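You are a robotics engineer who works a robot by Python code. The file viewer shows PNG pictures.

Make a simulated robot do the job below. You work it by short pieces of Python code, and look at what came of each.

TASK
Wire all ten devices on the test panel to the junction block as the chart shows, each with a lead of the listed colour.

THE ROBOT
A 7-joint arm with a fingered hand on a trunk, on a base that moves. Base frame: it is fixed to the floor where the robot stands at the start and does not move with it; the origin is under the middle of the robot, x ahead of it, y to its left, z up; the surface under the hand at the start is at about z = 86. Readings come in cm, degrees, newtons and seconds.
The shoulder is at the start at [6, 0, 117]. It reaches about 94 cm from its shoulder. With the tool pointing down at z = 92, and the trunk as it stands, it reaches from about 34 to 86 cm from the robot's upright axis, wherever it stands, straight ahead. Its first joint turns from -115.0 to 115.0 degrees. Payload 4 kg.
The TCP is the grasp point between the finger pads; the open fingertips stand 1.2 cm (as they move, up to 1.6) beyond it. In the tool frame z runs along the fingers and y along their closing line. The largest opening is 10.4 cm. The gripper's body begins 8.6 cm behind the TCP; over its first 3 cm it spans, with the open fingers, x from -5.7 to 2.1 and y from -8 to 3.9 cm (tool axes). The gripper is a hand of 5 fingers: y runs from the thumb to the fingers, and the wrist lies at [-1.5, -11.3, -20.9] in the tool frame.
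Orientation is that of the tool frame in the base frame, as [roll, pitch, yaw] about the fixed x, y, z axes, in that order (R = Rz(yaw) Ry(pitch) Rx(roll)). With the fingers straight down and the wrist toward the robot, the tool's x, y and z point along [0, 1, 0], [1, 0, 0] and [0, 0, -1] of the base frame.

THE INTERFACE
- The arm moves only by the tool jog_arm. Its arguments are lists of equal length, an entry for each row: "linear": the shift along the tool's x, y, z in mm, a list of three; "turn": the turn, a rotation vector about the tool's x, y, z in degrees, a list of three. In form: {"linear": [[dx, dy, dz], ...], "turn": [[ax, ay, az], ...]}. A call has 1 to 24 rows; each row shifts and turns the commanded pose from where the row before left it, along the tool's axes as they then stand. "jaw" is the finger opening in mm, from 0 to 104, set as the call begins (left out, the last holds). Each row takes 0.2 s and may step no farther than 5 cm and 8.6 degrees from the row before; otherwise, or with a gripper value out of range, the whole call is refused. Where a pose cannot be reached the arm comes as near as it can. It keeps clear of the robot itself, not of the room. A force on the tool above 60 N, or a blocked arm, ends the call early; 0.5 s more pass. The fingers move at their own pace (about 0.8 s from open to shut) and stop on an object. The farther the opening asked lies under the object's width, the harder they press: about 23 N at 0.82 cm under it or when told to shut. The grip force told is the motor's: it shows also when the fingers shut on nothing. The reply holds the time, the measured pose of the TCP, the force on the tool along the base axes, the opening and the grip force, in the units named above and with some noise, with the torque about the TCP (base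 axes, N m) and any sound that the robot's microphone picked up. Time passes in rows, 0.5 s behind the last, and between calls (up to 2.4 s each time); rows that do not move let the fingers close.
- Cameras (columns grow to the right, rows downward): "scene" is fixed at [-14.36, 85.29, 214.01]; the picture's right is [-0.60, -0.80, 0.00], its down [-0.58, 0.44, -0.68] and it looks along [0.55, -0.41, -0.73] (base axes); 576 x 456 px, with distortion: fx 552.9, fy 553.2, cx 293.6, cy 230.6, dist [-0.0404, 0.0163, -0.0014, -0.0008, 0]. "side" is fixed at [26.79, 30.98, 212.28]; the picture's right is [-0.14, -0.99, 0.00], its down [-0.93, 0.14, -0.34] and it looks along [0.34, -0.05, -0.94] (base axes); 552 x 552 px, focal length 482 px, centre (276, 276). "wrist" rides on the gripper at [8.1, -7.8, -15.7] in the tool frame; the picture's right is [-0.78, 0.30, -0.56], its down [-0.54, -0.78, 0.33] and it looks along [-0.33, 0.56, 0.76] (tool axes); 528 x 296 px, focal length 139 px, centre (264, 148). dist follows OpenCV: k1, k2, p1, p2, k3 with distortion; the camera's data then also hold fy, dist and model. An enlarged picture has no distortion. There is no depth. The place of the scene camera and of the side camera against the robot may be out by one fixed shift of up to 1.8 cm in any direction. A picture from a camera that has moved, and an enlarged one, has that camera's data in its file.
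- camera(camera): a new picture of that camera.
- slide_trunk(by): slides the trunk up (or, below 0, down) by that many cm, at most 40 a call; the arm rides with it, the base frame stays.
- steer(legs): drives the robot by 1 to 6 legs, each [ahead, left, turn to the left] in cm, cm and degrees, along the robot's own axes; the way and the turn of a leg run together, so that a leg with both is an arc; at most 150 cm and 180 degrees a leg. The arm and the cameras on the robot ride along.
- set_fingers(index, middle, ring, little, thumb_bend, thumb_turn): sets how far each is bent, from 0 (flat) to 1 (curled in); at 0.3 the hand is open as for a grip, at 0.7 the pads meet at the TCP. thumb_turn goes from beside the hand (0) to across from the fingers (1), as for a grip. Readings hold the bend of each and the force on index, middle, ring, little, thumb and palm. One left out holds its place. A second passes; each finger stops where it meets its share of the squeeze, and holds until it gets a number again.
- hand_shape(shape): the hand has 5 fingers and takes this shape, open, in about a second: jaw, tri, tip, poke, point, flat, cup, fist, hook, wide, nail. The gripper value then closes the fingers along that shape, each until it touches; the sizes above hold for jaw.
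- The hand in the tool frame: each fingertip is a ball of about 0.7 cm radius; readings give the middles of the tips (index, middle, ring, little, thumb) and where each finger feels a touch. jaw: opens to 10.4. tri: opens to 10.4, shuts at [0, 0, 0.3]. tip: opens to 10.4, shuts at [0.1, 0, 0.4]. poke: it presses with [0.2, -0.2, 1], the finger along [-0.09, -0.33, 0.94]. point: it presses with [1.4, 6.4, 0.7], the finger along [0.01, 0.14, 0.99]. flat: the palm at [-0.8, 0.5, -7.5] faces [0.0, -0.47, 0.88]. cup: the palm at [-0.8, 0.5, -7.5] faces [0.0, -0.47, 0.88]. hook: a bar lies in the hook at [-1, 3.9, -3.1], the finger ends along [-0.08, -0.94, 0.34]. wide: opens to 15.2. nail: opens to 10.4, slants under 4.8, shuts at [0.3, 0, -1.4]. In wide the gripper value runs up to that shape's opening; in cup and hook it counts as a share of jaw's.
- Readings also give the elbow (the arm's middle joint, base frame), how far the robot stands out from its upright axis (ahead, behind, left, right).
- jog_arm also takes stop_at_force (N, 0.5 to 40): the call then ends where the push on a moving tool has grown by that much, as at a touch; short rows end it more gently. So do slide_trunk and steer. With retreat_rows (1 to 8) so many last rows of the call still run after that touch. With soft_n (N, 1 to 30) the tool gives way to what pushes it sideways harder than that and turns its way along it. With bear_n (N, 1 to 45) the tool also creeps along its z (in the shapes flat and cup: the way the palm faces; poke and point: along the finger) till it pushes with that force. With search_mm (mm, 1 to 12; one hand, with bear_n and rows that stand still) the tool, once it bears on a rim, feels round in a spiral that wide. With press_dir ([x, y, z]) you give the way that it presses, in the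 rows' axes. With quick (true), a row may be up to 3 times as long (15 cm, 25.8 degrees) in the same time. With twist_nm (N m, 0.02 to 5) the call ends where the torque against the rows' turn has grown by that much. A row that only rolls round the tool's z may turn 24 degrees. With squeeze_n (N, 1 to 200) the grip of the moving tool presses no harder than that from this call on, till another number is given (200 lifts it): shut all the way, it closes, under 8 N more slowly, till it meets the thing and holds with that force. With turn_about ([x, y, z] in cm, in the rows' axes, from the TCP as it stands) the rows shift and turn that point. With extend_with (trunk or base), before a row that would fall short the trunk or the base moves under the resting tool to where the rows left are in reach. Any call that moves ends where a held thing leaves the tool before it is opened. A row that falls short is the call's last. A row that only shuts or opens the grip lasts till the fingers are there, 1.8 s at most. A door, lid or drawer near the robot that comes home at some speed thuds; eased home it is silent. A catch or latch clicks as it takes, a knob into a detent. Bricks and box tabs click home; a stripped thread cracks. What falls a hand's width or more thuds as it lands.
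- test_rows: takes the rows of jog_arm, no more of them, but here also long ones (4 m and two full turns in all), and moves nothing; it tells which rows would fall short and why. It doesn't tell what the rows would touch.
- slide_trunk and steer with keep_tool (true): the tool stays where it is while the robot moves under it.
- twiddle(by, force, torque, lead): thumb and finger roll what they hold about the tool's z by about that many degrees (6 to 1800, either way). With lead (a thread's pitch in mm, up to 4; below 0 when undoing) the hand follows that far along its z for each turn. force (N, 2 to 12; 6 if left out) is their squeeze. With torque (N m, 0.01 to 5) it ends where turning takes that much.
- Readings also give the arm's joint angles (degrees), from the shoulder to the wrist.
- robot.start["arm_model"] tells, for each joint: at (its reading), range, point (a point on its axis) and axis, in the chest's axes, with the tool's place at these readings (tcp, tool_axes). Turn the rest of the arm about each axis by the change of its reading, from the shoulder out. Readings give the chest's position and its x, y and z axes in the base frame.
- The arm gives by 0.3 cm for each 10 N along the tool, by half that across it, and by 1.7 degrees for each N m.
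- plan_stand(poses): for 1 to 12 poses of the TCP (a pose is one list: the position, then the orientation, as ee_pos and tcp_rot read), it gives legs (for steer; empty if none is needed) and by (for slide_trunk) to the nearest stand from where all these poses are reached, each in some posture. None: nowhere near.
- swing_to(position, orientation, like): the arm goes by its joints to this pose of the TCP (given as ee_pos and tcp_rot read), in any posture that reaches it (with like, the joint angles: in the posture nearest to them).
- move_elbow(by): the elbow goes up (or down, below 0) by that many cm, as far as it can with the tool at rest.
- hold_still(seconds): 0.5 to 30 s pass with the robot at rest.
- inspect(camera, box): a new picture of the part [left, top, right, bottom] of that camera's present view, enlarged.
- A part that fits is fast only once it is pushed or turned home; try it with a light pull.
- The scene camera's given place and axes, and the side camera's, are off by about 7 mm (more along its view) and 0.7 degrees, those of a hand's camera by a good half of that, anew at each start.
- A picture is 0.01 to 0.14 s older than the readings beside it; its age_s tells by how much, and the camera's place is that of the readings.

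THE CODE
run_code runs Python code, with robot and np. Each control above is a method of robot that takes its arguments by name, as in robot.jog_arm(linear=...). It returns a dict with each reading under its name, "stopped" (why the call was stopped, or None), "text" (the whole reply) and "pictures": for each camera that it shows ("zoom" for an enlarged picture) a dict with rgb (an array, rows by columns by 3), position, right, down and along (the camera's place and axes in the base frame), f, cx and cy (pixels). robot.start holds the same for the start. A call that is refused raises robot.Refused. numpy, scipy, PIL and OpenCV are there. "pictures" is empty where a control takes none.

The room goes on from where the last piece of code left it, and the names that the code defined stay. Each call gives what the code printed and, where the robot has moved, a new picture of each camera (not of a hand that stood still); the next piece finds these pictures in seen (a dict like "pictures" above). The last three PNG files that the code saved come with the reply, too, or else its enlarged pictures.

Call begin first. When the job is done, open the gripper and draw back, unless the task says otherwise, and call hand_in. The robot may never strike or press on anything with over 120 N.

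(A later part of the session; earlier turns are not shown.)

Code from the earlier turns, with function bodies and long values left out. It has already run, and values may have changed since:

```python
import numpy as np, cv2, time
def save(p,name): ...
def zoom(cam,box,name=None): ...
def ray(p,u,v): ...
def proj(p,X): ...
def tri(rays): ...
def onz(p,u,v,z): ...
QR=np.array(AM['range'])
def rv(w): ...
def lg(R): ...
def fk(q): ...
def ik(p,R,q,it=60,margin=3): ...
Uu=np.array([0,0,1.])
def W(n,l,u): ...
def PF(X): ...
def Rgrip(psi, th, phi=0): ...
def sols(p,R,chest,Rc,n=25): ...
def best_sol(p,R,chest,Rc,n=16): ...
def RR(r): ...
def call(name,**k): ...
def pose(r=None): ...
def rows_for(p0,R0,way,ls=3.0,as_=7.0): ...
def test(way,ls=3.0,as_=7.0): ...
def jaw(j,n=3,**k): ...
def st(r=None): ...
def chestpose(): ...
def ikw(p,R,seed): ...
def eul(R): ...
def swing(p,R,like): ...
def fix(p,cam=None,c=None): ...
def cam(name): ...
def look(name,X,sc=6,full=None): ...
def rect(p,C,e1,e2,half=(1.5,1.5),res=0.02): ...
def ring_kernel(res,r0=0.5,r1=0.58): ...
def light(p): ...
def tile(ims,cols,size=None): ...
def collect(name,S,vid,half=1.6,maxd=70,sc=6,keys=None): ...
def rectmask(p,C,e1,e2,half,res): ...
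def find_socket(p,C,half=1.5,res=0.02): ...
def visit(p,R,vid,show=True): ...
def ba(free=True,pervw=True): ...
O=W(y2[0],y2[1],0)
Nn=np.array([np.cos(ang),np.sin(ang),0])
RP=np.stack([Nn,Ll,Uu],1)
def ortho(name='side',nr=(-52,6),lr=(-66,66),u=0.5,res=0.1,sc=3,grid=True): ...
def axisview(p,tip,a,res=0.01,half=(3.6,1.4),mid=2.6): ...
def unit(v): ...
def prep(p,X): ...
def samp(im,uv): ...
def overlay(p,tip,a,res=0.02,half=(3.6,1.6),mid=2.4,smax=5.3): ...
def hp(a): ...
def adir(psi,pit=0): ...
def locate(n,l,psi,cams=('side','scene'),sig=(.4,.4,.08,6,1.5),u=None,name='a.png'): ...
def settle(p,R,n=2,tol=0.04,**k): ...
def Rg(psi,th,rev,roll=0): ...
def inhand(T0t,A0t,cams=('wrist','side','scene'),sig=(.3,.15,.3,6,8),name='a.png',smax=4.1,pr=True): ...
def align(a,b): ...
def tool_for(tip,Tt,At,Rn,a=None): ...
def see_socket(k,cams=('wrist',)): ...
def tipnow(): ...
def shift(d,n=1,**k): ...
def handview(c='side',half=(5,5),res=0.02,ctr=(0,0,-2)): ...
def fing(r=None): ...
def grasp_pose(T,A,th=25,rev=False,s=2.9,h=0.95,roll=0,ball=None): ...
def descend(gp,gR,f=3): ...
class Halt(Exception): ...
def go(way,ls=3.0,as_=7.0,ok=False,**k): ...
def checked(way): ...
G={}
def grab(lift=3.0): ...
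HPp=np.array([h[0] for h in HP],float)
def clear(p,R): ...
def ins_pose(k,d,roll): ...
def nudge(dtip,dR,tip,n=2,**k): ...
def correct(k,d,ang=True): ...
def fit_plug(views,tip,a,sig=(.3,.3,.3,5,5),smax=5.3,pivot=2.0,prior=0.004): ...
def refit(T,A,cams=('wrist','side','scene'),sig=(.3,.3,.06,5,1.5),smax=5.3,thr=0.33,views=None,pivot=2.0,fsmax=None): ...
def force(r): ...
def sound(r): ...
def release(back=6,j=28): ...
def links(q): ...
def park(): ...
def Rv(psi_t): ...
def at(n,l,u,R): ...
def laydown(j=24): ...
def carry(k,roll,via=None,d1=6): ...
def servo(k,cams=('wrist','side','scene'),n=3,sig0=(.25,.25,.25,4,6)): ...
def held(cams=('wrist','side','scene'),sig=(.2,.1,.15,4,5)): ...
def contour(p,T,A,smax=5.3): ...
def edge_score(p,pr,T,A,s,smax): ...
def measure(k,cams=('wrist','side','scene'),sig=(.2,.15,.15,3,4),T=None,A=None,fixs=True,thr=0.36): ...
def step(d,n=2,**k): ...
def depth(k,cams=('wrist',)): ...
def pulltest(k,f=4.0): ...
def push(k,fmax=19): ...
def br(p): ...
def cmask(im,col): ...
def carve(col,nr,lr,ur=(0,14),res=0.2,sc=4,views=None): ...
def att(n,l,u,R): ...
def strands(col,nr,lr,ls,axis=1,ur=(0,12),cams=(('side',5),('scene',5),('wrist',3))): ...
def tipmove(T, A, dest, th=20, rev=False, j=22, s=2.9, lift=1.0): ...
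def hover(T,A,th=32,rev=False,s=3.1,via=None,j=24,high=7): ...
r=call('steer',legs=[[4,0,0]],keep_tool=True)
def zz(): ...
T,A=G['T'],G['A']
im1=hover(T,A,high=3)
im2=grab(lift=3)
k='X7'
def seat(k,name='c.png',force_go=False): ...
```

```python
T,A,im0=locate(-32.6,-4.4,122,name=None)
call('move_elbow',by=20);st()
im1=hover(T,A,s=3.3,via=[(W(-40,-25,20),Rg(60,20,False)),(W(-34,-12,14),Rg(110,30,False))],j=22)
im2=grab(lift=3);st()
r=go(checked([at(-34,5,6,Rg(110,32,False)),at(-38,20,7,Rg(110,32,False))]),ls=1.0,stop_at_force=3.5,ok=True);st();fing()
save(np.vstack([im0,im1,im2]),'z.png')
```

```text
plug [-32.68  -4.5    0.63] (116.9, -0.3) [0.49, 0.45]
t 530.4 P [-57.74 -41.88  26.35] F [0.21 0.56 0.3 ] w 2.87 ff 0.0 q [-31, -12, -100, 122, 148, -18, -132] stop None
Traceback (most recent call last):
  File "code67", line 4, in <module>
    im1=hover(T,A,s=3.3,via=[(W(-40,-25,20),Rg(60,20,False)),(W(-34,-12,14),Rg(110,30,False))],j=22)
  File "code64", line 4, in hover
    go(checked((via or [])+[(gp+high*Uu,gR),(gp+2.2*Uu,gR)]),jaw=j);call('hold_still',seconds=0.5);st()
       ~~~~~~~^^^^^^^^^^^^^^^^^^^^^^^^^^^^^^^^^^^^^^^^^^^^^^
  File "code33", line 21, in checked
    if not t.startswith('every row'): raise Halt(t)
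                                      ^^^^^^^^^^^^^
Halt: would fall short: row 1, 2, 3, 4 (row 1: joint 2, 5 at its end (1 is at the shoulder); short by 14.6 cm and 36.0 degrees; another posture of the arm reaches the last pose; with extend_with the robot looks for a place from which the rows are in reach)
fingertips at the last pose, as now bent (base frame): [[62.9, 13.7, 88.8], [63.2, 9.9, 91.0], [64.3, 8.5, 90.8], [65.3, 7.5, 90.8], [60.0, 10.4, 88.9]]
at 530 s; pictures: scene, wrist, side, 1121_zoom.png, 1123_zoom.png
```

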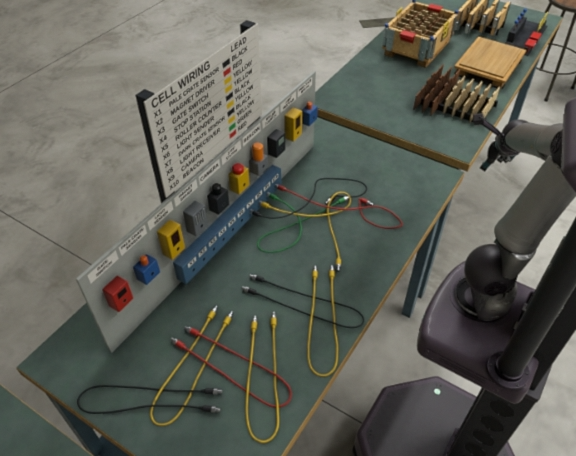

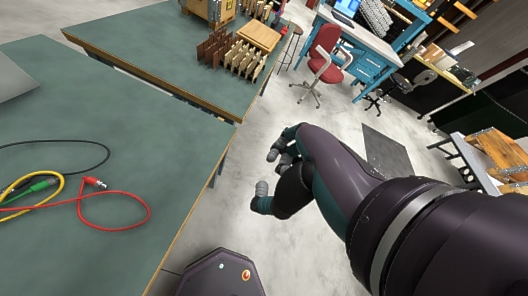

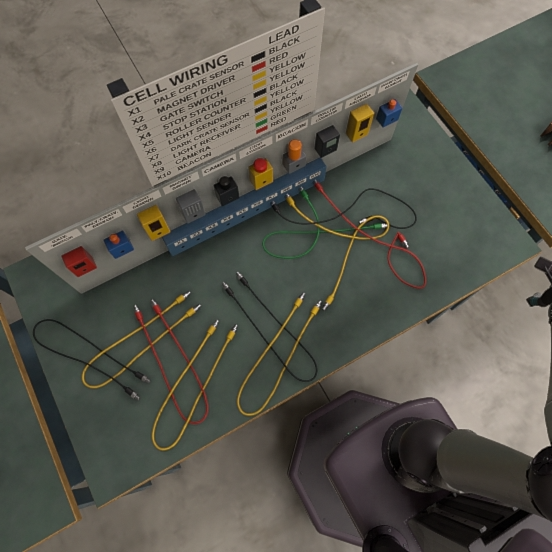

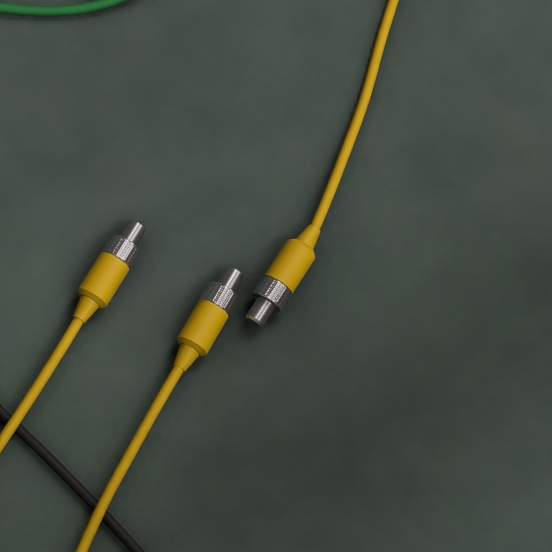

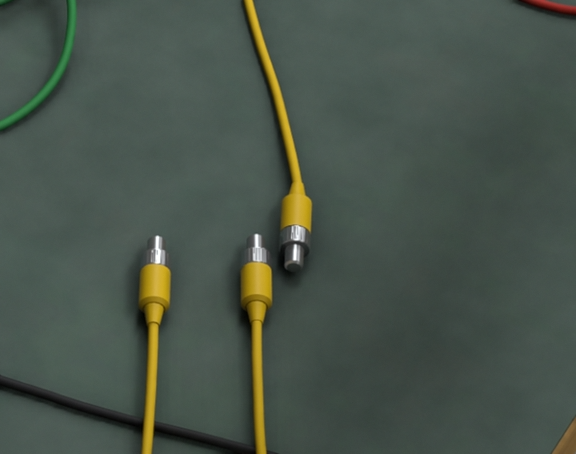

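```python
zz()
def goodq(p,R,branch=None,n=14):
    c,Rc=chestpose();best=None
    rel=Rc.T@(p+R@np.array([-1.5,-11.3,-20.9])-c);az=-np.degrees(np.arctan2(rel[1],rel[0]-6))
    for q5 in(-120,-40,40,120):
      for q6 in((-45,45) if branch is None else (45*branch,)):
        for q7 in(-90,0,90):
            q,e=ikw(p,R,[az,45,0,95,q5,q6,q7])
            if e>0.1: continue
            cost=abs(q[2])*1.0+0.5*abs(q[4])+0.6*abs(q[6])+200*np.exp(-np.minimum(q-QR[:,0],QR[:,1]-q).min()/10)
            if best is None or cost<best[0]: best=(cost,q)
    return None if best is None else best[1]
def repost(p,R,branch=None):
    q=goodq(p,R,branch);r=swing(p,R,q);st();return r
repost(W(-42,-28,28),Rg(60,20,False))
im1=hover(T,A,s=3.3,via=[(W(-34,-12,14),Rg(110,30,False))],j=22)
im2=grab(lift=3);st()
r=go(checked([at(-34,5,6,Rg(110,32,False)),at(-38,20,7,Rg(110,32,False))]),ls=1.0,stop_at_force=3.5,ok=True);st();fing()
save(np.vstack([im1,im2]),'z.png')
```

```text
t 534.3 P [-41.89 -27.9   27.91] F [-0.24 -0.34 -0.5 ] w 2.87 ff 0.1 q [55, 5, -6, 117, 52, 45, -58] stop None
t 538.7 P [-31.48  -7.01   1.95] F [-0.09  0.11  0.56] w 2.23 ff 0.0 q [44, 56, 16, 102, 53, 43, -97] stop None
plug [-32.66  -4.5    0.69] (116.9, -0.1) {'wrist': 0.51, 'side': 0.51, 'scene': 0.46} moved [0.02 0.   0.06]
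down -0.04 [0.1, 0.1, 0.0, 0.1, 0.8, 0.1] [None, None, None, None, [-0.22, -2.2, -0.76]]
  t 544.5 ff 10.1 [11.7, 0.0, 0.0, 0.1, 11.3, 0.0] tips [0.41, 0.95, -1.32] [0.25, -1.44, -1.45] touch [0.34, 0.69, -1.32] [0.36, -0.94, -1.5] 
  t 546.1 ff 10.3 [11.1, 0.0, 0.0, 0.0, 11.1, 0.0] tips [0.41, 0.95, -1.32] [0.25, -1.44, -1.45] touch [0.27, 0.66, -1.29] [0.22, -0.95, -1.47] 
held [-32.99  -4.55   4.16] (120.0, 7.4) {'wrist': 0.52, 'side': 0.34, 'scene': 0.34} tool [ 3.33 -0.19  0.05] [ 0.91 -0.05  0.42] pinch [ 0.34 -0.02 -1.33]
t 546.1 P [-31.53  -7.     2.43] F [-0.03 -0.63  0.6 ] w 0.74 ff 10.3 q [45, 55, 17, 102, 52, 44, -96] stop None
t 559.0 P [-38.06  20.64   5.66] F [ 0.24 -0.2  -0.4 ] w 0.74 ff 9.8 q [10, 44, 24, 131, 140, 31, -145] stop None
  t 559.0 ff 9.8 [11.0, 0.0, 0.0, 0.0, 11.0, 0.0] tips [0.41, 0.95, -1.32] [0.25, -1.44, -1.45] touch [0.31, 0.61, -1.37] [0.36, -0.96, -1.47]
at 559 s; pictures: scene, wrist, side, z.png
```

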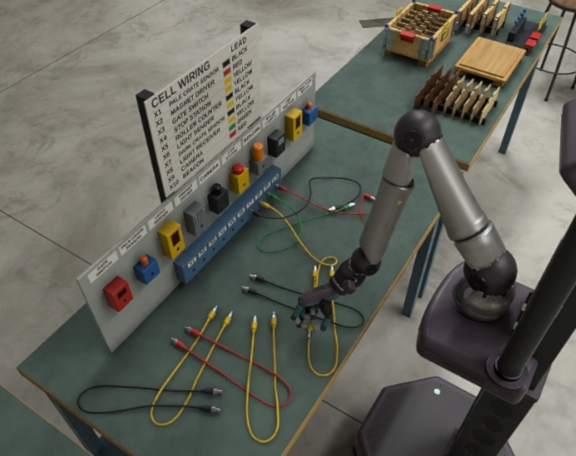

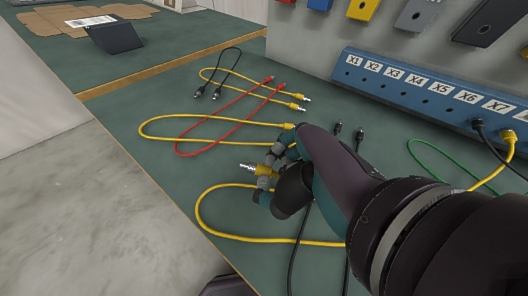

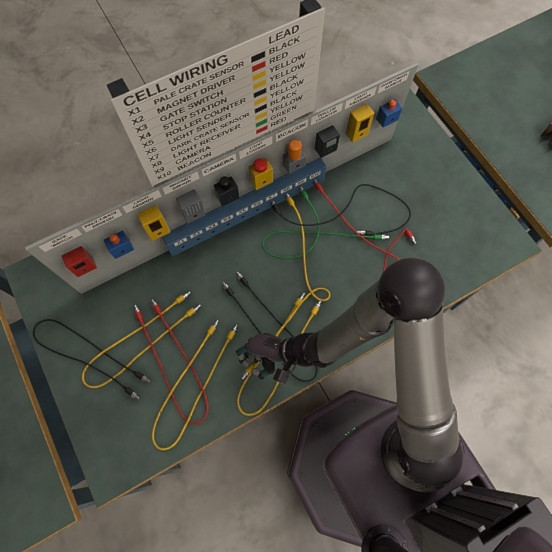

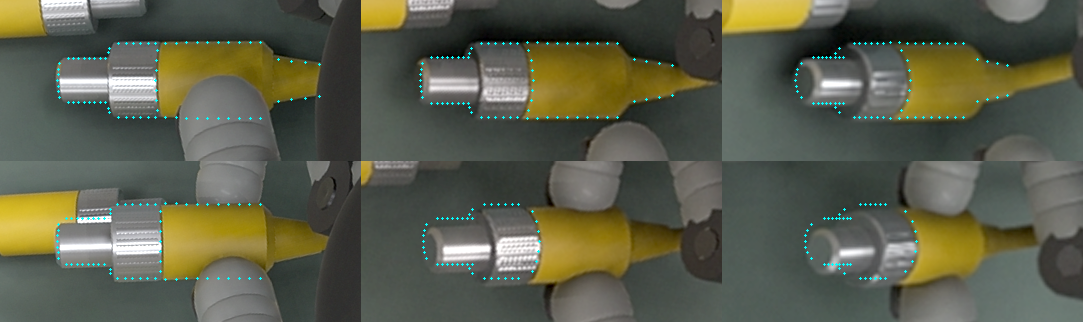

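```python
zz()
r=go(checked([at(-41,5,7,Rg(85,32,False)),at(-40.5,-9,4,Rg(70,32,False))]),ls=1.5);st();fing()
laydown()
def park(high=26):
    p,R=pose();P=PF(p)
    if P[2]<20: go(checked([(W(min(P[0],-22),P[1],22),R)]),ls=4)
    c=PF(chestpose()[0]);tgt=W(c[0]+26,c[1]-46,high);Rt=Rgrip(20,15)
    swing(tgt,Rt,goodq(tgt,Rt));st()
park();save(ortho(nr=(-50,4),lr=(-60,30),res=0.085),'z.png')
```

```text
t 563.7 P [-40.4   -8.48   2.93] F [-0.65  0.25 -0.8 ] w 0.74 ff 9.9 q [41, 47, -2, 138, 126, 51, -139] stop None
  t 563.7 ff 9.9 [10.8, 0.1, 0.0, 0.0, 10.8, 0.0] tips [0.41, 0.95, -1.32] [0.25, -1.44, -1.45] touch [0.36, 0.61, -1.3] [0.23, -0.9, -1.5] 
t 567.0 P [-40.39  -8.59  -0.52] F [ 0.11  0.28 -0.4 ] w 0.67 ff 13.8 q [41, 55, -2, 135, 129, 54, -144] stop stopped in row 7: the force on the tool changed by as much as was asked; the commanded pose now lies on the row's line, as far along as the tool got
t 575.2 P [-51.88 -46.68  25.91] F [ 0.21  1.1  -0.9 ] w 2.47 ff 0.0 q [78, 15, 3, 107, 36, 25, -29] stop None
at 575 s; pictures: scene, wrist, side, z.png
```

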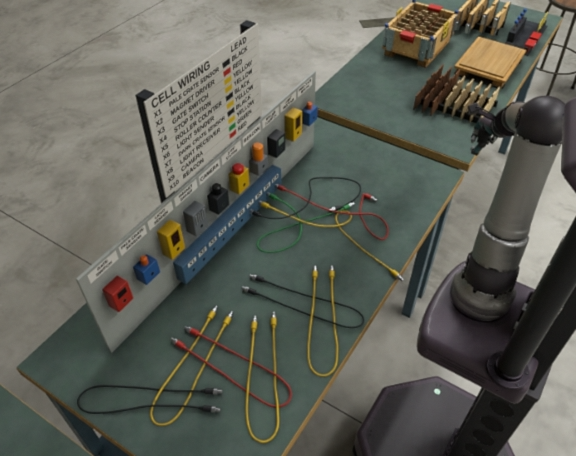

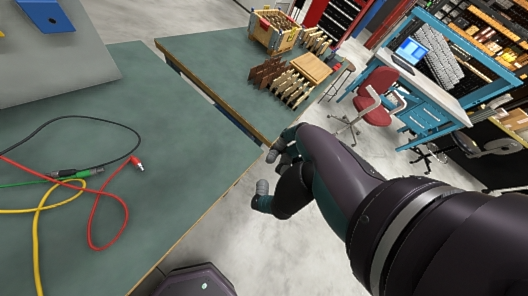

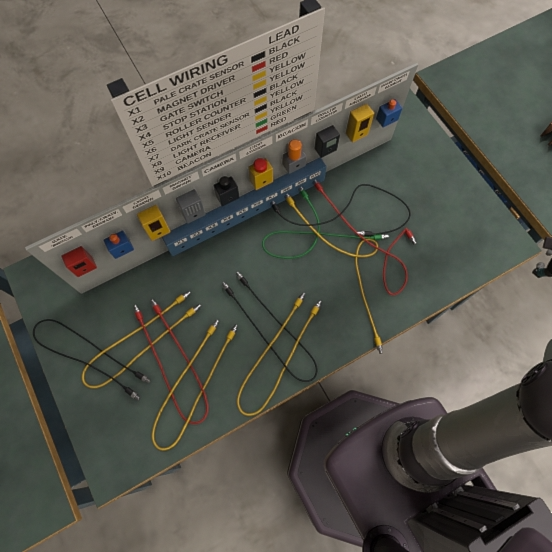

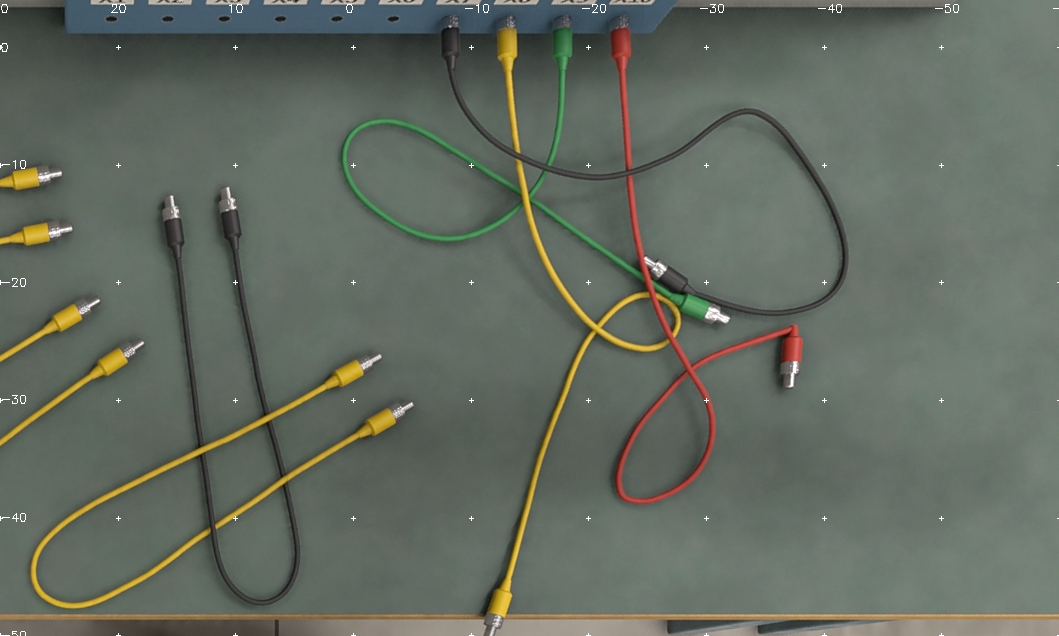

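```python
zz()
T,A,im0=locate(-50.0,-11.8,165,name=None,sig=(.5,.5,.3,8,6))
gp,gR=grasp_pose(T,A,th=25,s=3.2,h=0.9)
print(goodq(gp,gR),goodq(gp+18*Uu,gR),goodq(*at(-32.5,21,1,Rg(115,25,False))))
save(im0,'z.png')
```

```text
plug [-50.17 -11.43   0.56] (162.0, -2.7) [0.57, 0.45]
[  62.06   59.76   27.75  106.45    2.35   53.18 -105.36] [  44.74   28.04    7.04  110.03   23.92   78.48 -114.12] [ 18.25  61.55  36.31 116.62 -18.49 -17.76  -4.11]
at 575 s; pictures: z.png
```

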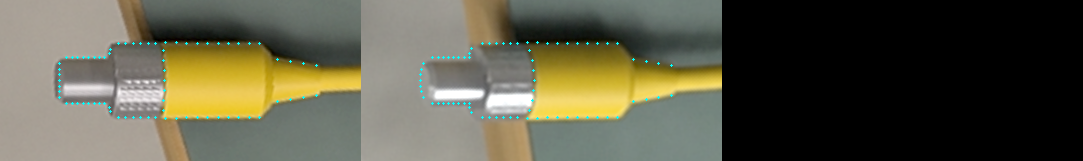

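```python
zz()
repost(W(-40,-22,22),Rg(140,25,False),1)
im1=hover(T,A,th=25,s=3.3)
im2=grab(lift=3);st()
way=[at(-42,0,7,Rg(140,25,False)),at(-36,12,7,Rg(120,25,False)),at(-32.5,20.5,4,Rg(115,25,False))]
print(test(way))
r=go(checked(way),ls=1.0,stop_at_force=3.5,ok=True);st();fing()
save(np.vstack([im1,im2]),'z.png')
```

```text
t 578.1 P [-40.05 -21.99  21.86] F [ 0.57  0.1  -0.5 ] w 2.47 ff 0.1 q [52, 34, 6, 90, 30, 86, -99] stop None
t 580.9 P [-47.48 -12.27   1.95] F [ 0.01 -0.05  0.17] w 2.47 ff 0.1 q [47, 51, 9, 108, 22, 59, -121] stop None
plug [-50.18 -11.4    0.7 ] (161.9, -0.6) {'wrist': 0.38, 'side': 0.52, 'scene': 0.44} moved [-0.02  0.04  0.14]
down -0.01 [0.0, 0.0, 0.0, 0.1, 0.9, 0.0] [None, None, None, None, [-0.24, -2.2, -0.7]]
  t 586.4 ff 10.7 [8.3, 0.1, 0.0, 0.0, 8.1, 0.1] tips [0.34, 1.1, -1.45] [0.34, -1.34, -1.62] touch [0.33, 0.67, -1.42] [0.26, -0.76, -1.56] 
  t 587.9 ff 9.9 [7.9, 0.0, 0.1, 0.0, 7.9, 0.0] tips [0.34, 1.1, -1.45] [0.34, -1.34, -1.62] touch [0.37, 0.7, -1.41] [0.28, -0.82, -1.58] 
held [-50.14 -11.5    3.49] (163.6, 0.2) {'wrist': 0.38, 'side': 0.5, 'scene': 0.35} tool [ 3.28 -0.12  0.07] [ 0.91 -0.03  0.42] pinch [ 0.28 -0.02 -1.32]
t 587.9 P [-47.26 -12.32   2.16] F [ 0.2   0.24 -1.  ] w 1.05 ff 9.9 q [47, 51, 10, 108, 22, 59, -120] stop None
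every row is in reach
fingertips at the last pose, as now bent (base frame): [[51.4, 38.4, 90.0], [52.5, 35.4, 93.6], [53.7, 34.0, 93.6], [54.5, 33.0, 93.4], [49.7, 36.6, 90.2]]
t 604.8 P [-32.58  20.83   2.72] F [ 0.45 -0.49 -0.4 ] w 1.06 ff 10.1 q [8, 50, 24, 119, 135, 21, -147] stop None
  t 604.8 ff 10.1 [8.1, 0.0, 0.0, 0.0, 8.2, 0.1] tips [0.34, 1.1, -1.45] [0.19, -1.34, -1.55] touch [0.33, 0.65, -1.41] [0.17, -0.81, -1.62]
at 605 s; pictures: scene, wrist, side, z.png
```

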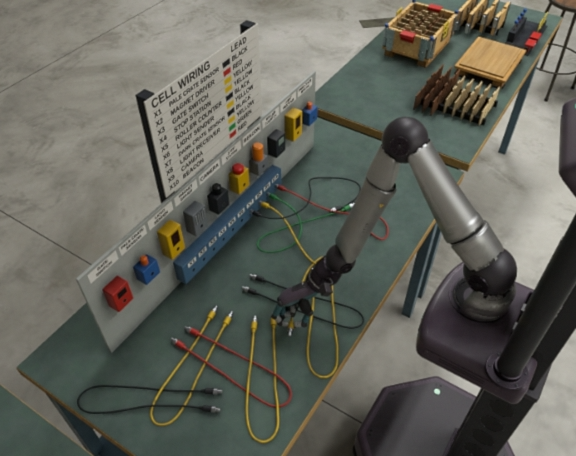

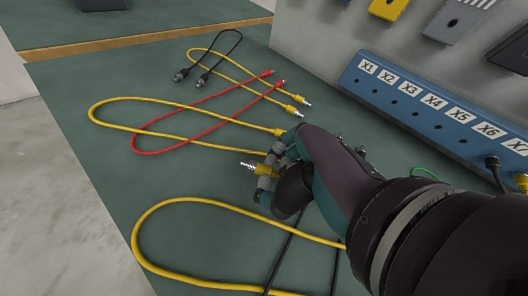

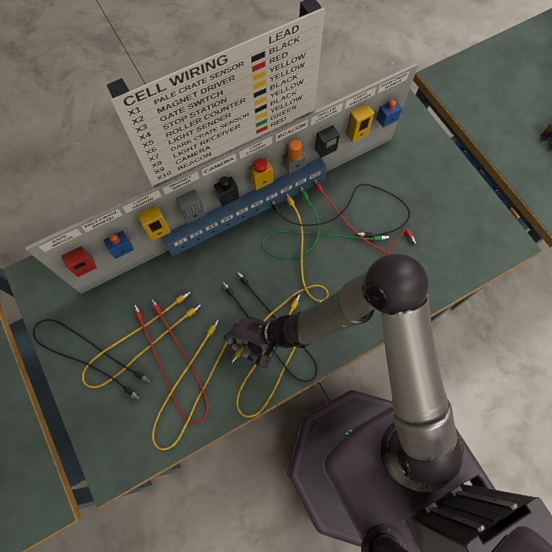

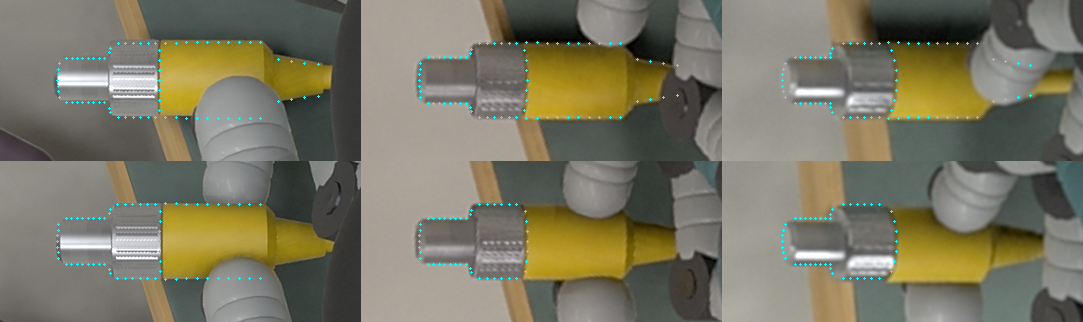

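```python
zz();laydown(j=19)
park();save(ortho(nr=(-50,4),lr=(-55,35),res=0.085),'z.png')
```

```text
t 607.8 P [-32.5   20.68  -0.63] F [-0.44 -0.58 -0.1 ] w 0.91 ff 13.7 q [2, 54, 17, 117, 135, 27, -146] stop stopped in row 7: the force on the tool changed by as much as was asked; the commanded pose now lies on the row's line, as far along as the tool got
t 616.8 P [-51.79 -46.86  25.93] F [-0.9   0.45  0.5 ] w 1.89 ff 0.0 q [78, 15, 4, 107, 35, 25, -28] stop None
at 617 s; pictures: scene, wrist, side, z.png
```

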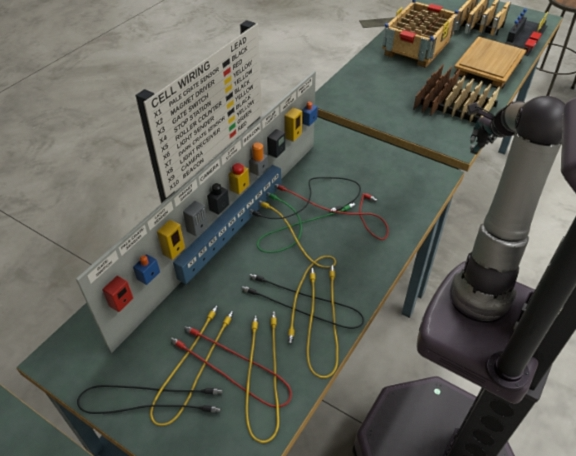

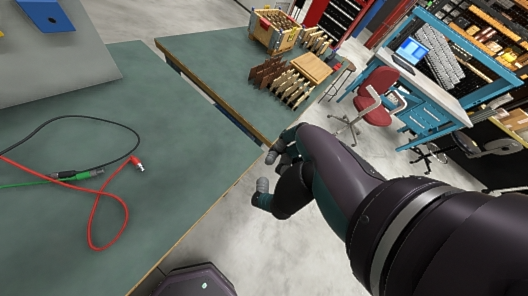

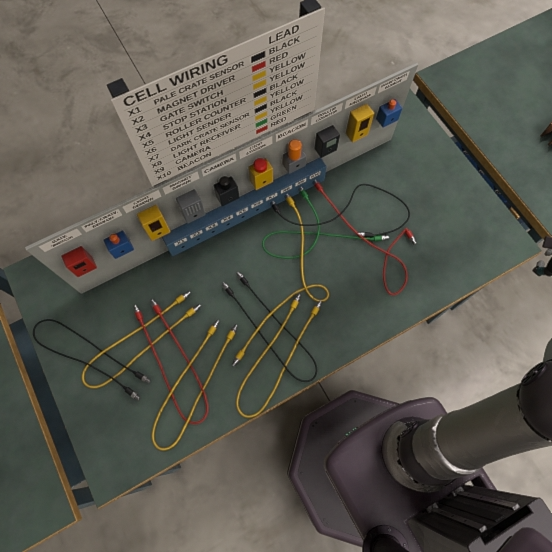

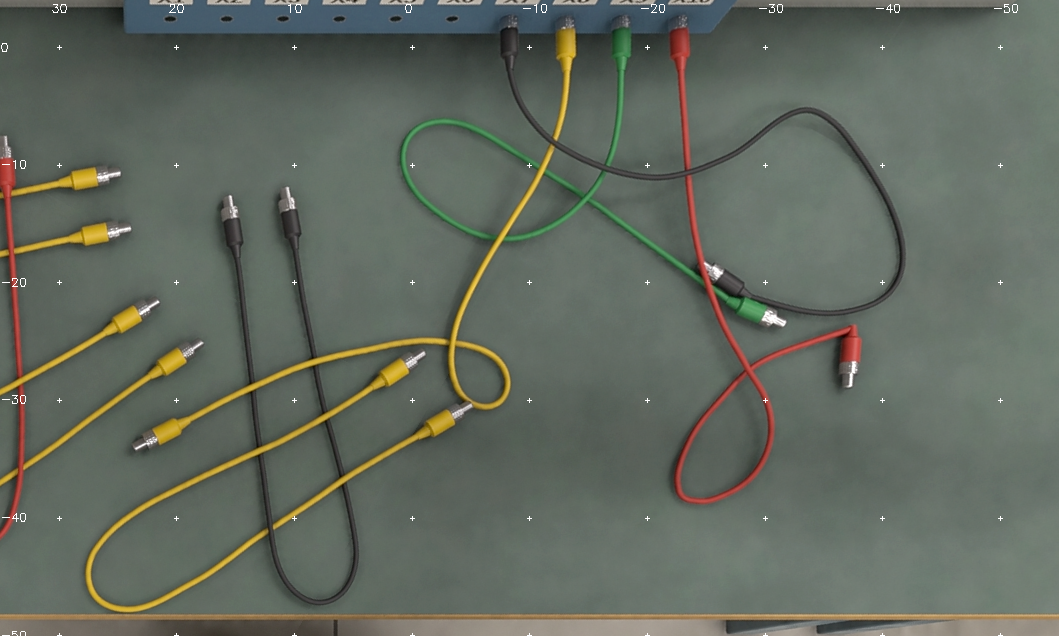

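```python
zz()
T,A,im0=locate(-29.1,-37.0,176,name=None)
r=call('steer',legs=[[0,-22,0]]);print(PF(r['chest position']),np.array(r['chest axes'])[0]@RP)
repost(W(-34,-40,22),Rg(140,28,False),1)
im1=hover(T,A,th=32,s=3.1,via=[(W(-29,-38,14),Rg(172,32,False))])
im2=grab(lift=3);st()
save(np.vstack([im0,im1,im2]),'z.png')
k='beacon'
via=[at(-33,-34,9,Rg(140,32,False)),at(-34,-24,12,Rg(90,32,False)),at(-26,-16,16,Rg(40,32,False))]
print(test(via+[ins_pose(k,8,-10),ins_pose(k,1,-20),ins_pose(k,-2,-20)]),clear(*ins_pose(k,-1.6,-20)))
```

```text
plug [-28.86 -36.89   0.67] (175.0, -0.6) [0.45, 0.44]
[-78.19 -22.86  30.75] [ 1.   -0.01 -0.  ]
t 621.0 P [-33.84 -39.97  22.  ] F [-1.13  0.11  0.2 ] w 1.89 ff 0.0 q [44, 38, 7, 84, 34, 85, -90] stop None
t 624.5 P [-26.47 -37.07   1.83] F [ 0.01 -0.17 -0.07] w 2.34 ff 0.1 q [29, 77, 10, 48, 16, 95, -102] stop None
plug [-28.95 -36.87   0.7 ] (175.0, -0.1) {'wrist': 0.42, 'side': 0.39, 'scene': 0.4} moved [-0.1   0.03  0.03]
down 0.09 [0.0, 0.1, 0.1, 0.0, 0.0, 0.0] None
  t 630.6 ff 23.0 [18.6, 0.0, 0.1, 0.1, 19.7, 0.0] tips [0.51, 1.28, -1.24] [0.19, -1.09, -1.62] touch [0.73, 0.78, -0.82] [0.35, -0.66, -1.18] 
  t 632.1 ff 23.3 [20.5, 0.1, 0.1, 0.0, 20.5, 0.0] tips [0.47, 1.2, -1.25] [0.17, -1.1, -1.6] touch [0.44, 0.75, -1.06] [0.21, -0.69, -1.19] 
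held [-28.77 -36.76   3.39] (175.5, 0.8) {'wrist': 0.39, 'side': 0.34, 'scene': 0.35} tool [2.65 0.2  0.41] [ 0.85 -0.01  0.52] pinch [-0.    0.23 -1.2 ]
t 632.1 P [-26.33 -37.18   2.33] F [-0.75  0.29 -0.4 ] w 0.92 ff 23.3 q [28, 76, 9, 48, 17, 96, -102] stop None
every row is in reach
fingertips at the last pose, as now bent (base frame): [[92.9, 15.2, 104.9], [88.7, 16.3, 107.5], [87.1, 15.7, 107.1], [85.9, 15.3, 106.9], [91.7, 17.1, 104.2]] (16.2, 0.7)
at 632 s; pictures: scene, wrist, side, z.png
```

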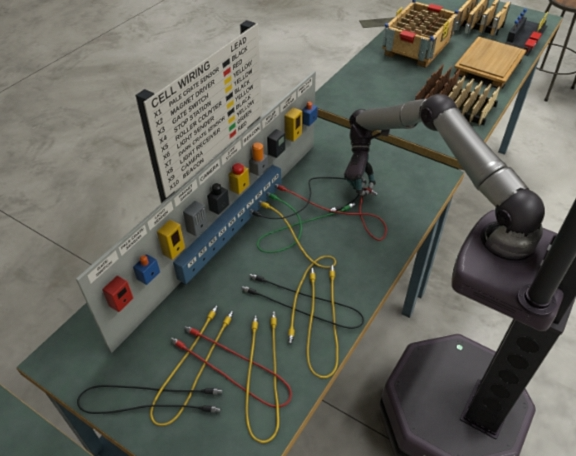

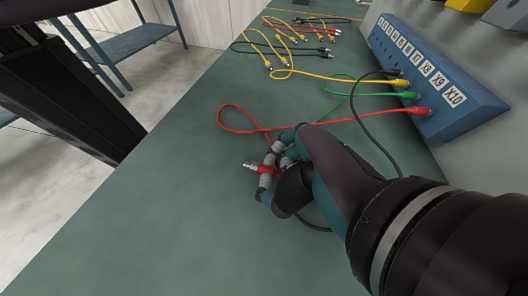

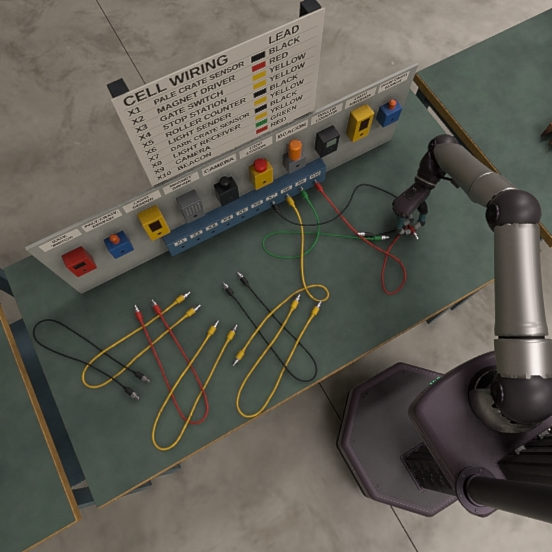

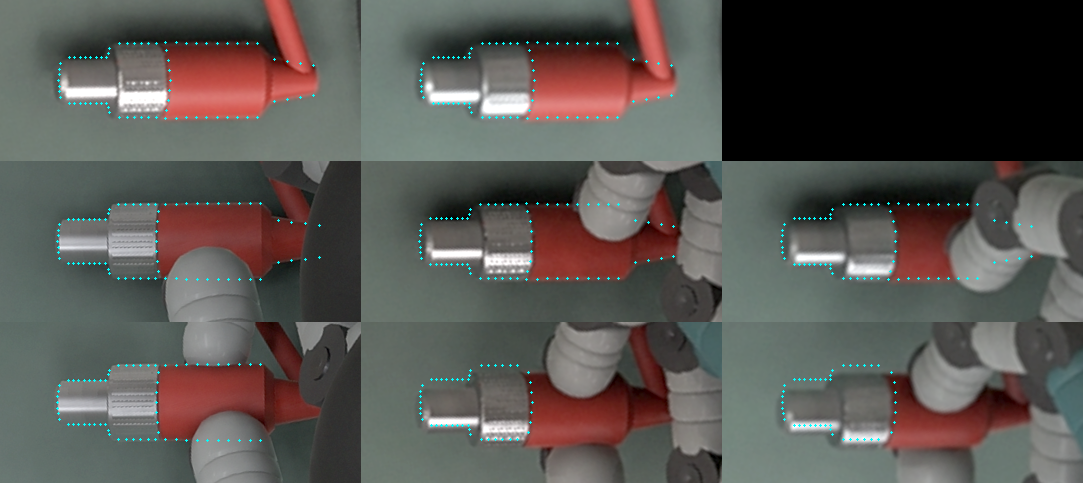

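```python
zz()
carry(k,-20,via=via)
save(servo(k,n=2,sig0=(.3,.25,.4,4,9)),'z.png')
```

```text
clear at seat (16.2, 0.8)
t 642.3 P [ -3.94 -14.73  17.23] F [-0.25 -0.18 -0.6 ] w 0.82 ff 23.0 q [-40, 66, -33, 59, 141, -63, -39] stop None
  t 642.3 ff 23.0 [20.2, 0.1, 0.1, 0.1, 20.3, 0.1] tips [0.47, 1.2, -1.25] [0.07, -1.13, -1.6] touch [0.35, 0.83, -0.97] [0.22, -0.65, -1.02] 
elbow [-47.71  -2.5   44.84]
meas beacon [-1.19  0.38  0.16] (1.6, 1.6) {'wrist': 0.51, 'side': 0.63, 'scene': 0.64} {'wrist': 0.06, 'side': 0.0, 'scene': 0.01} tool [ 2.96 -0.05  0.43] [ 0.87 -0.02  0.49]
meas beacon [-0.65  0.01  0.01] (0.8, 0.2) {'wrist': 0.51, 'side': 0.62, 'scene': 0.62} {'wrist': 0.06, 'side': 0.0, 'scene': 0.01} tool [ 2.97 -0.15  0.37] [ 0.87 -0.03  0.48]
at 644 s; pictures: scene, wrist, side, z.png
```

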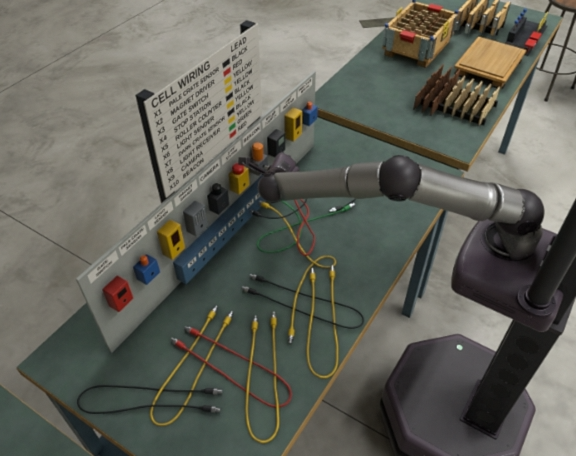

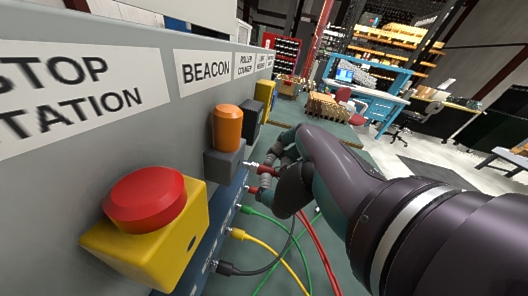

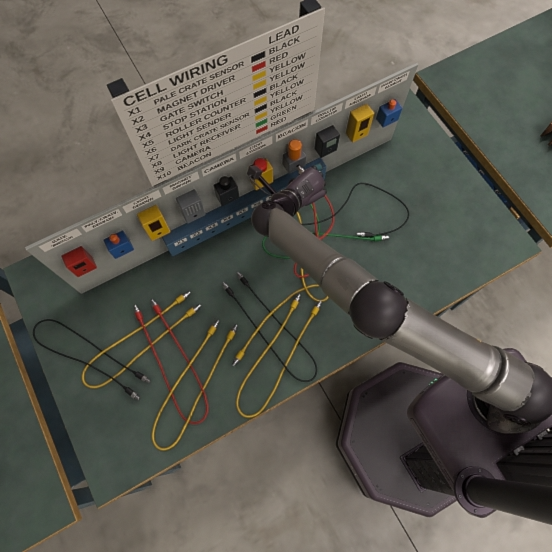

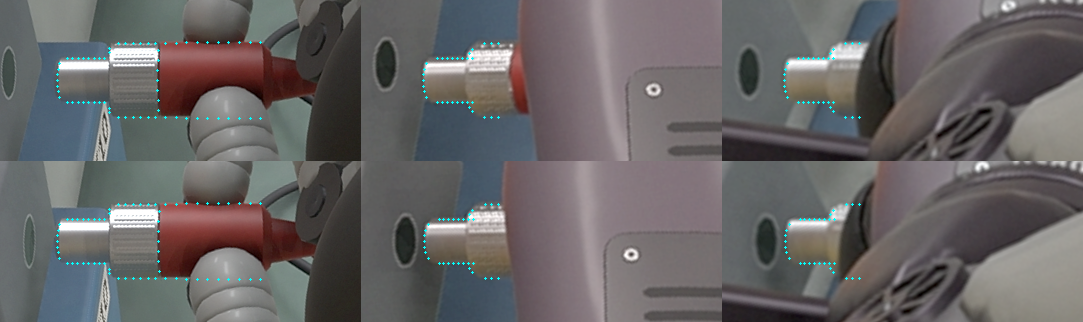

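```python
zz()
if seat(k):
    go(checked([(W(-24,-18,28),Rg(10,32,False))]));st()
    park();save(ortho(nr=(-50,4),lr=(-55,35),res=0.085),'z.png')
```

```text
clear (16.3, 1.0) cam [-1.82 -0.73 31.7 ]
push -0.15:0.1 0.10:0.3 0.35:2.8 0.60:4.9 0.85:6.6 1.10:10.1 1.35:13.3 1.53:15.9 1.71:12.7 1.89:13.3 2.07:16.3 2.25:17.4 lat [ 0.52 -0.58]
  t 652.2 ff 23.3 [21.6, 0.0, 0.0, 0.0, 23.0, 0.0] tips [0.36, 1.17, -1.44] [-0.08, -1.17, -1.7] touch [0.33, 0.67, -0.99] [0.07, -0.69, -1.15] 
pull -0.50:-7.5 -0.50:3.9 -0.08:6.0
t 661.2 P [ -7.28 -13.63  22.97] F [ 0.17 -0.39 -0.4 ] w 2.79 ff 0.0 q [-42, 57, -30, 64, 138, -68, -41] stop None
SEATED beacon
t 663.2 P [-24.06 -18.03  28.05] F [-0.55 -0.32 -0.1 ] w 2.79 ff 0.0 q [-52, 15, -34, 112, 129, -46, -35] stop None
t 668.9 P [-52.15 -68.65  25.92] F [-0.72 -0.47  0.9 ] w 2.79 ff 0.2 q [76, 15, 2, 107, 36, 25, -29] stop None
at 669 s; pictures: scene, wrist, side, c.png, z.png
```

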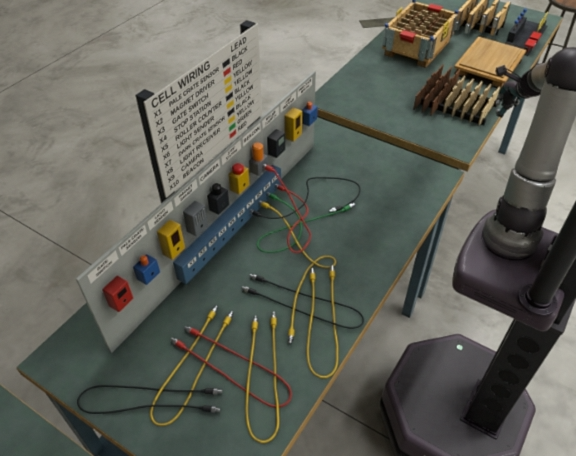

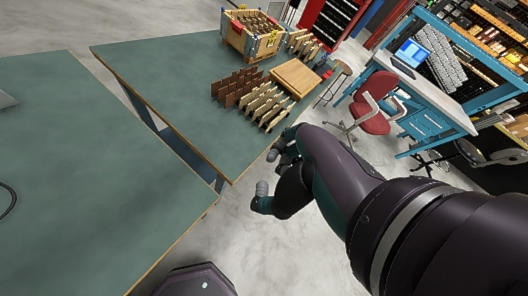

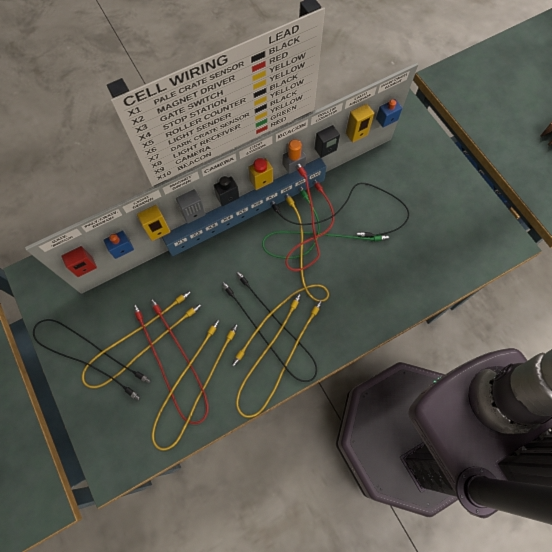

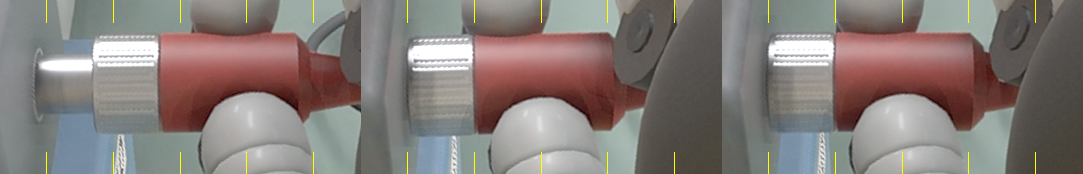

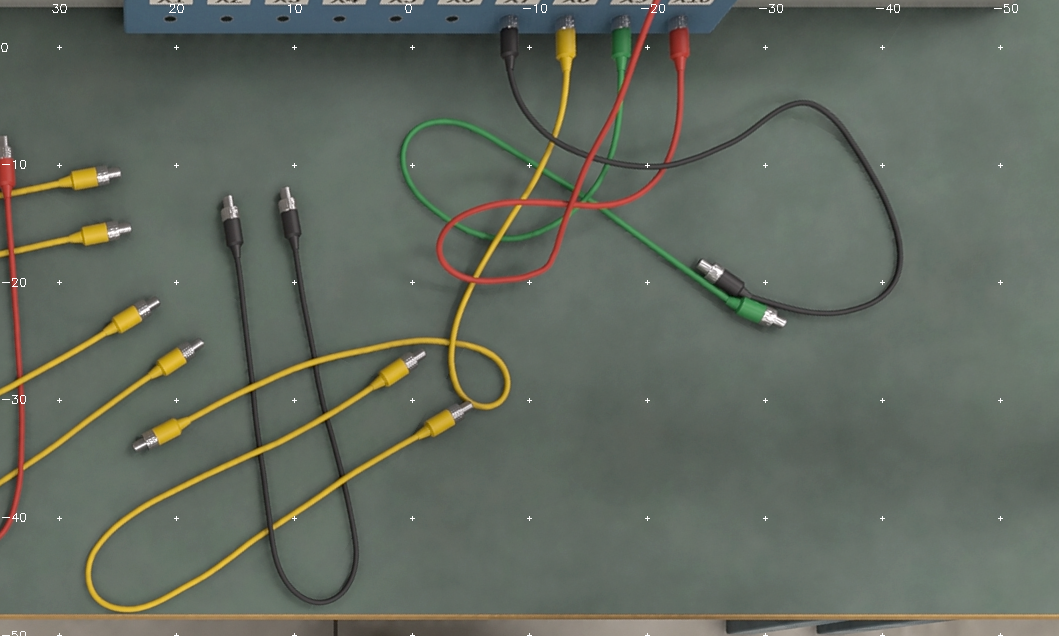

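```python
zz()
def scoop(n,l,psi,j=14,name=None,h=8):
    Rr=Rgrip(psi,0)
    go(checked([at(n,l,h,Rr)]),jaw=j);go(at(n,l,1.9,Rr),ls=1.2,stop_at_force=5)
    r=go(at(n,l,0.2,Rr),ls=0.2,stop_at_force=3,ok=True);st()
    shift([0,0,-0.1]);im1=br(look('wrist',W(n,l,1),6))
    jaw(0,5,squeeze_n=10);fing();shift([0,0,1.5],3);fing()
    im2=br(look('wrist',W(n,l,2),6));return np.hstack([im1,im2])
repost(W(-30,-42,20),Rgrip(88,0),None)
im=scoop(-22.65,-36.3,88)
r=go([at(-20,-47,3,Rgrip(88,0))],ls=1,stop_at_force=3.5,ok=True);st();fing()
save(im,'z.png')
```

```text
t 671.8 P [-29.97 -42.01  19.93] F [-0.39 -0.17  0.4 ] w 2.79 ff 0.2 q [74, 24, 48, 114, 1, 16, -32] stop None
t 678.9 P [-22.5  -36.57  -0.73] F [-0.44  2.2   0.7 ] w 1.38 ff 0.0 q [37, 54, 20, 106, -4, -11, -24] stop stopped in row 10: the force on the tool changed by as much as was asked; the commanded pose now lies on the row's line, as far along as the tool got
  t 681.6 ff 9.8 [3.3, 0.0, 0.0, 0.0, 0.0, 0.0] tips [0.39, 0.51, -1.26] [0.38, -0.89, -1.5] touch [0.69, 0.85, -0.53] None 
  t 682.7 ff 9.8 [0.1, 0.0, 0.0, 0.0, 0.0, 0.0] tips [0.39, 0.51, -1.26] [0.38, -0.89, -1.5] touch None None 
t 687.7 P [-20.12 -47.24   1.55] F [-0.59  0.98 -0.5 ] w 0.01 ff 10.1 q [52, 58, 28, 92, -12, 3, -28] stop None
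  t 687.7 ff 10.1 [0.0, 0.0, 0.1, 0.0, 0.0, 0.1] tips [0.39, 0.51, -1.26] [0.38, -0.89, -1.5] touch None None
at 688 s; pictures: scene, wrist, side, z.png
```

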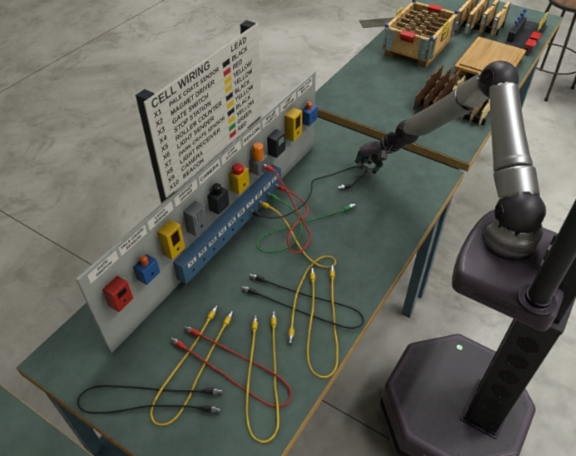

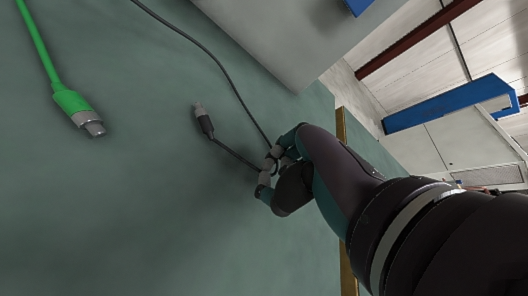

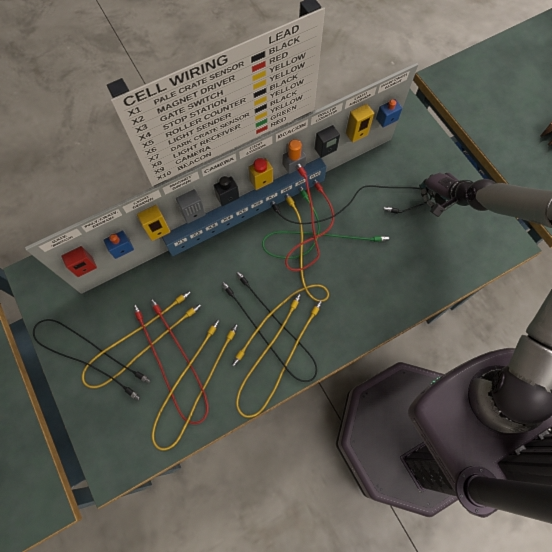

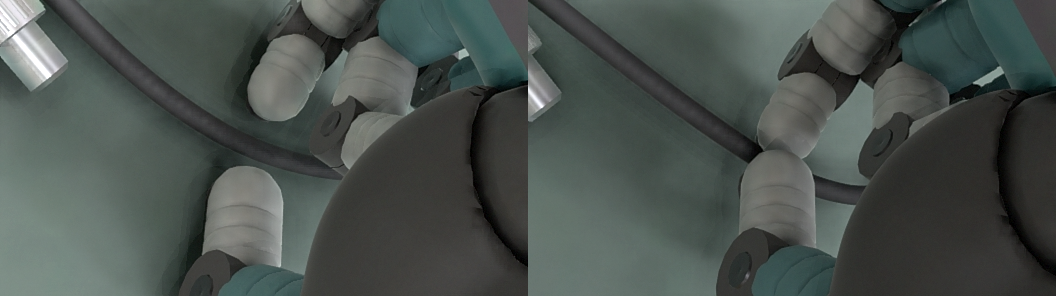

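```python
zz()
shift([0,0,-1.8],3);jaw(26,4,squeeze_n=200);shift([0,0,12],6,stop_at_force=4);st()
T,A,im0=locate(-23.4,-31.9,-115,name=None,cams=('wrist','side','scene'))
repost(W(-28,-36,20),Rgrip(200,0),1)
im1=hover(T,A,th=0,s=3.0,via=[(W(-24,-31,12),Rgrip(240,0))])
im2=grab(lift=2);st()
r=go(checked([at(-28,-29,3,Rgrip(210,0)),at(-37,-26,3,Rgrip(165,0))]),ls=1.0,stop_at_force=3.5,ok=True);st();fing()
laydown(j=21)
save(np.vstack([im0,im1,im2]),'c.png')
park();save(ortho(nr=(-50,4),lr=(-60,30),res=0.085),'z.png')
```

```text
t 696.2 P [-19.94 -47.43  11.95] F [ 1.08 -0.52  0.  ] w 2.74 ff 0.1 q [54, 45, 32, 94, -10, 14, -26] stop None
plug [-23.82 -31.36   0.64] (-115.4, -0.7) [0.43, 0.43, 0.48]
t 698.9 P [-27.93 -35.92  20.08] F [0.27 0.43 0.1 ] w 2.74 ff 0.1 q [34, 42, 15, 75, 17, 89, -135] stop None
t 702.6 P [-22.38 -28.6    1.69] F [-0.2  -0.04 -0.09] w 2.34 ff 0.1 q [16, 70, 17, 56, -4, 90, -159] stop None
plug [-23.9  -31.23   0.68] (-115.7, -0.1) {'wrist': 0.37, 'side': 0.13, 'scene': 0.21} moved [-0.08  0.13  0.03]
down -0.16 [2.3, 0.1, 0.1, 0.0, 0.1, 0.0] [[0.57, 1.47, -0.71], None, None, None, None]
  t 708.0 ff 23.2 [22.4, 0.0, 0.0, 0.0, 20.0, 0.0] tips [0.38, 1.02, -1.52] [0.16, -1.31, -1.62] touch [0.39, 0.71, -1.46] [0.2, -0.85, -1.56] 
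  t 709.3 ff 23.2 [19.3, 0.1, 0.0, 0.1, 19.4, 0.0] tips [0.23, 0.97, -1.38] [0.16, -1.31, -1.62] touch [0.42, 0.69, -1.5] [0.19, -0.75, -1.57] 
held [-23.81 -31.54   2.76] (-114.8, 2.0) {'wrist': 0.27, 'side': 0.12, 'scene': 0.17} tool [ 3.26 -0.07 -1.47] [ 1.   -0.    0.01] pinch [ 0.26 -0.07 -1.49]
t 709.3 P [-22.42 -28.32   1.14] F [1.24 0.17 0.  ] w 0.92 ff 23.2 q [17, 71, 18, 57, -5, 89, -159] stop None
t 715.7 P [-36.78 -26.13   1.52] F [0.78 0.35 0.8 ] w 0.86 ff 22.9 q [43, 48, 24, 115, 37, 32, -135] stop None
  t 715.7 ff 22.9 [19.9, 0.0, 0.0, 0.0, 19.7, 0.1] tips [0.42, 0.92, -1.44] [0.36, -1.25, -1.52] touch [0.38, 0.61, -1.52] [0.27, -0.75, -1.53] 
t 718.8 P [-36.71 -26.08  -0.7 ] F [-0.23  0.52 -0.1 ] w 0.87 ff 23.3 q [44, 53, 24, 114, 36, 30, -137] stop stopped in row 7: the force on the tool changed by as much as was asked; the commanded pose now lies on the row's line, as far along as the tool got
t 726.8 P [-52.15 -68.85  26.03] F [ 0.32 -0.01  0.1 ] w 2.13 ff 0.1 q [77, 15, 2, 107, 36, 25, -29] stop None
at 727 s; pictures: scene, wrist, side, c.png, z.png
```

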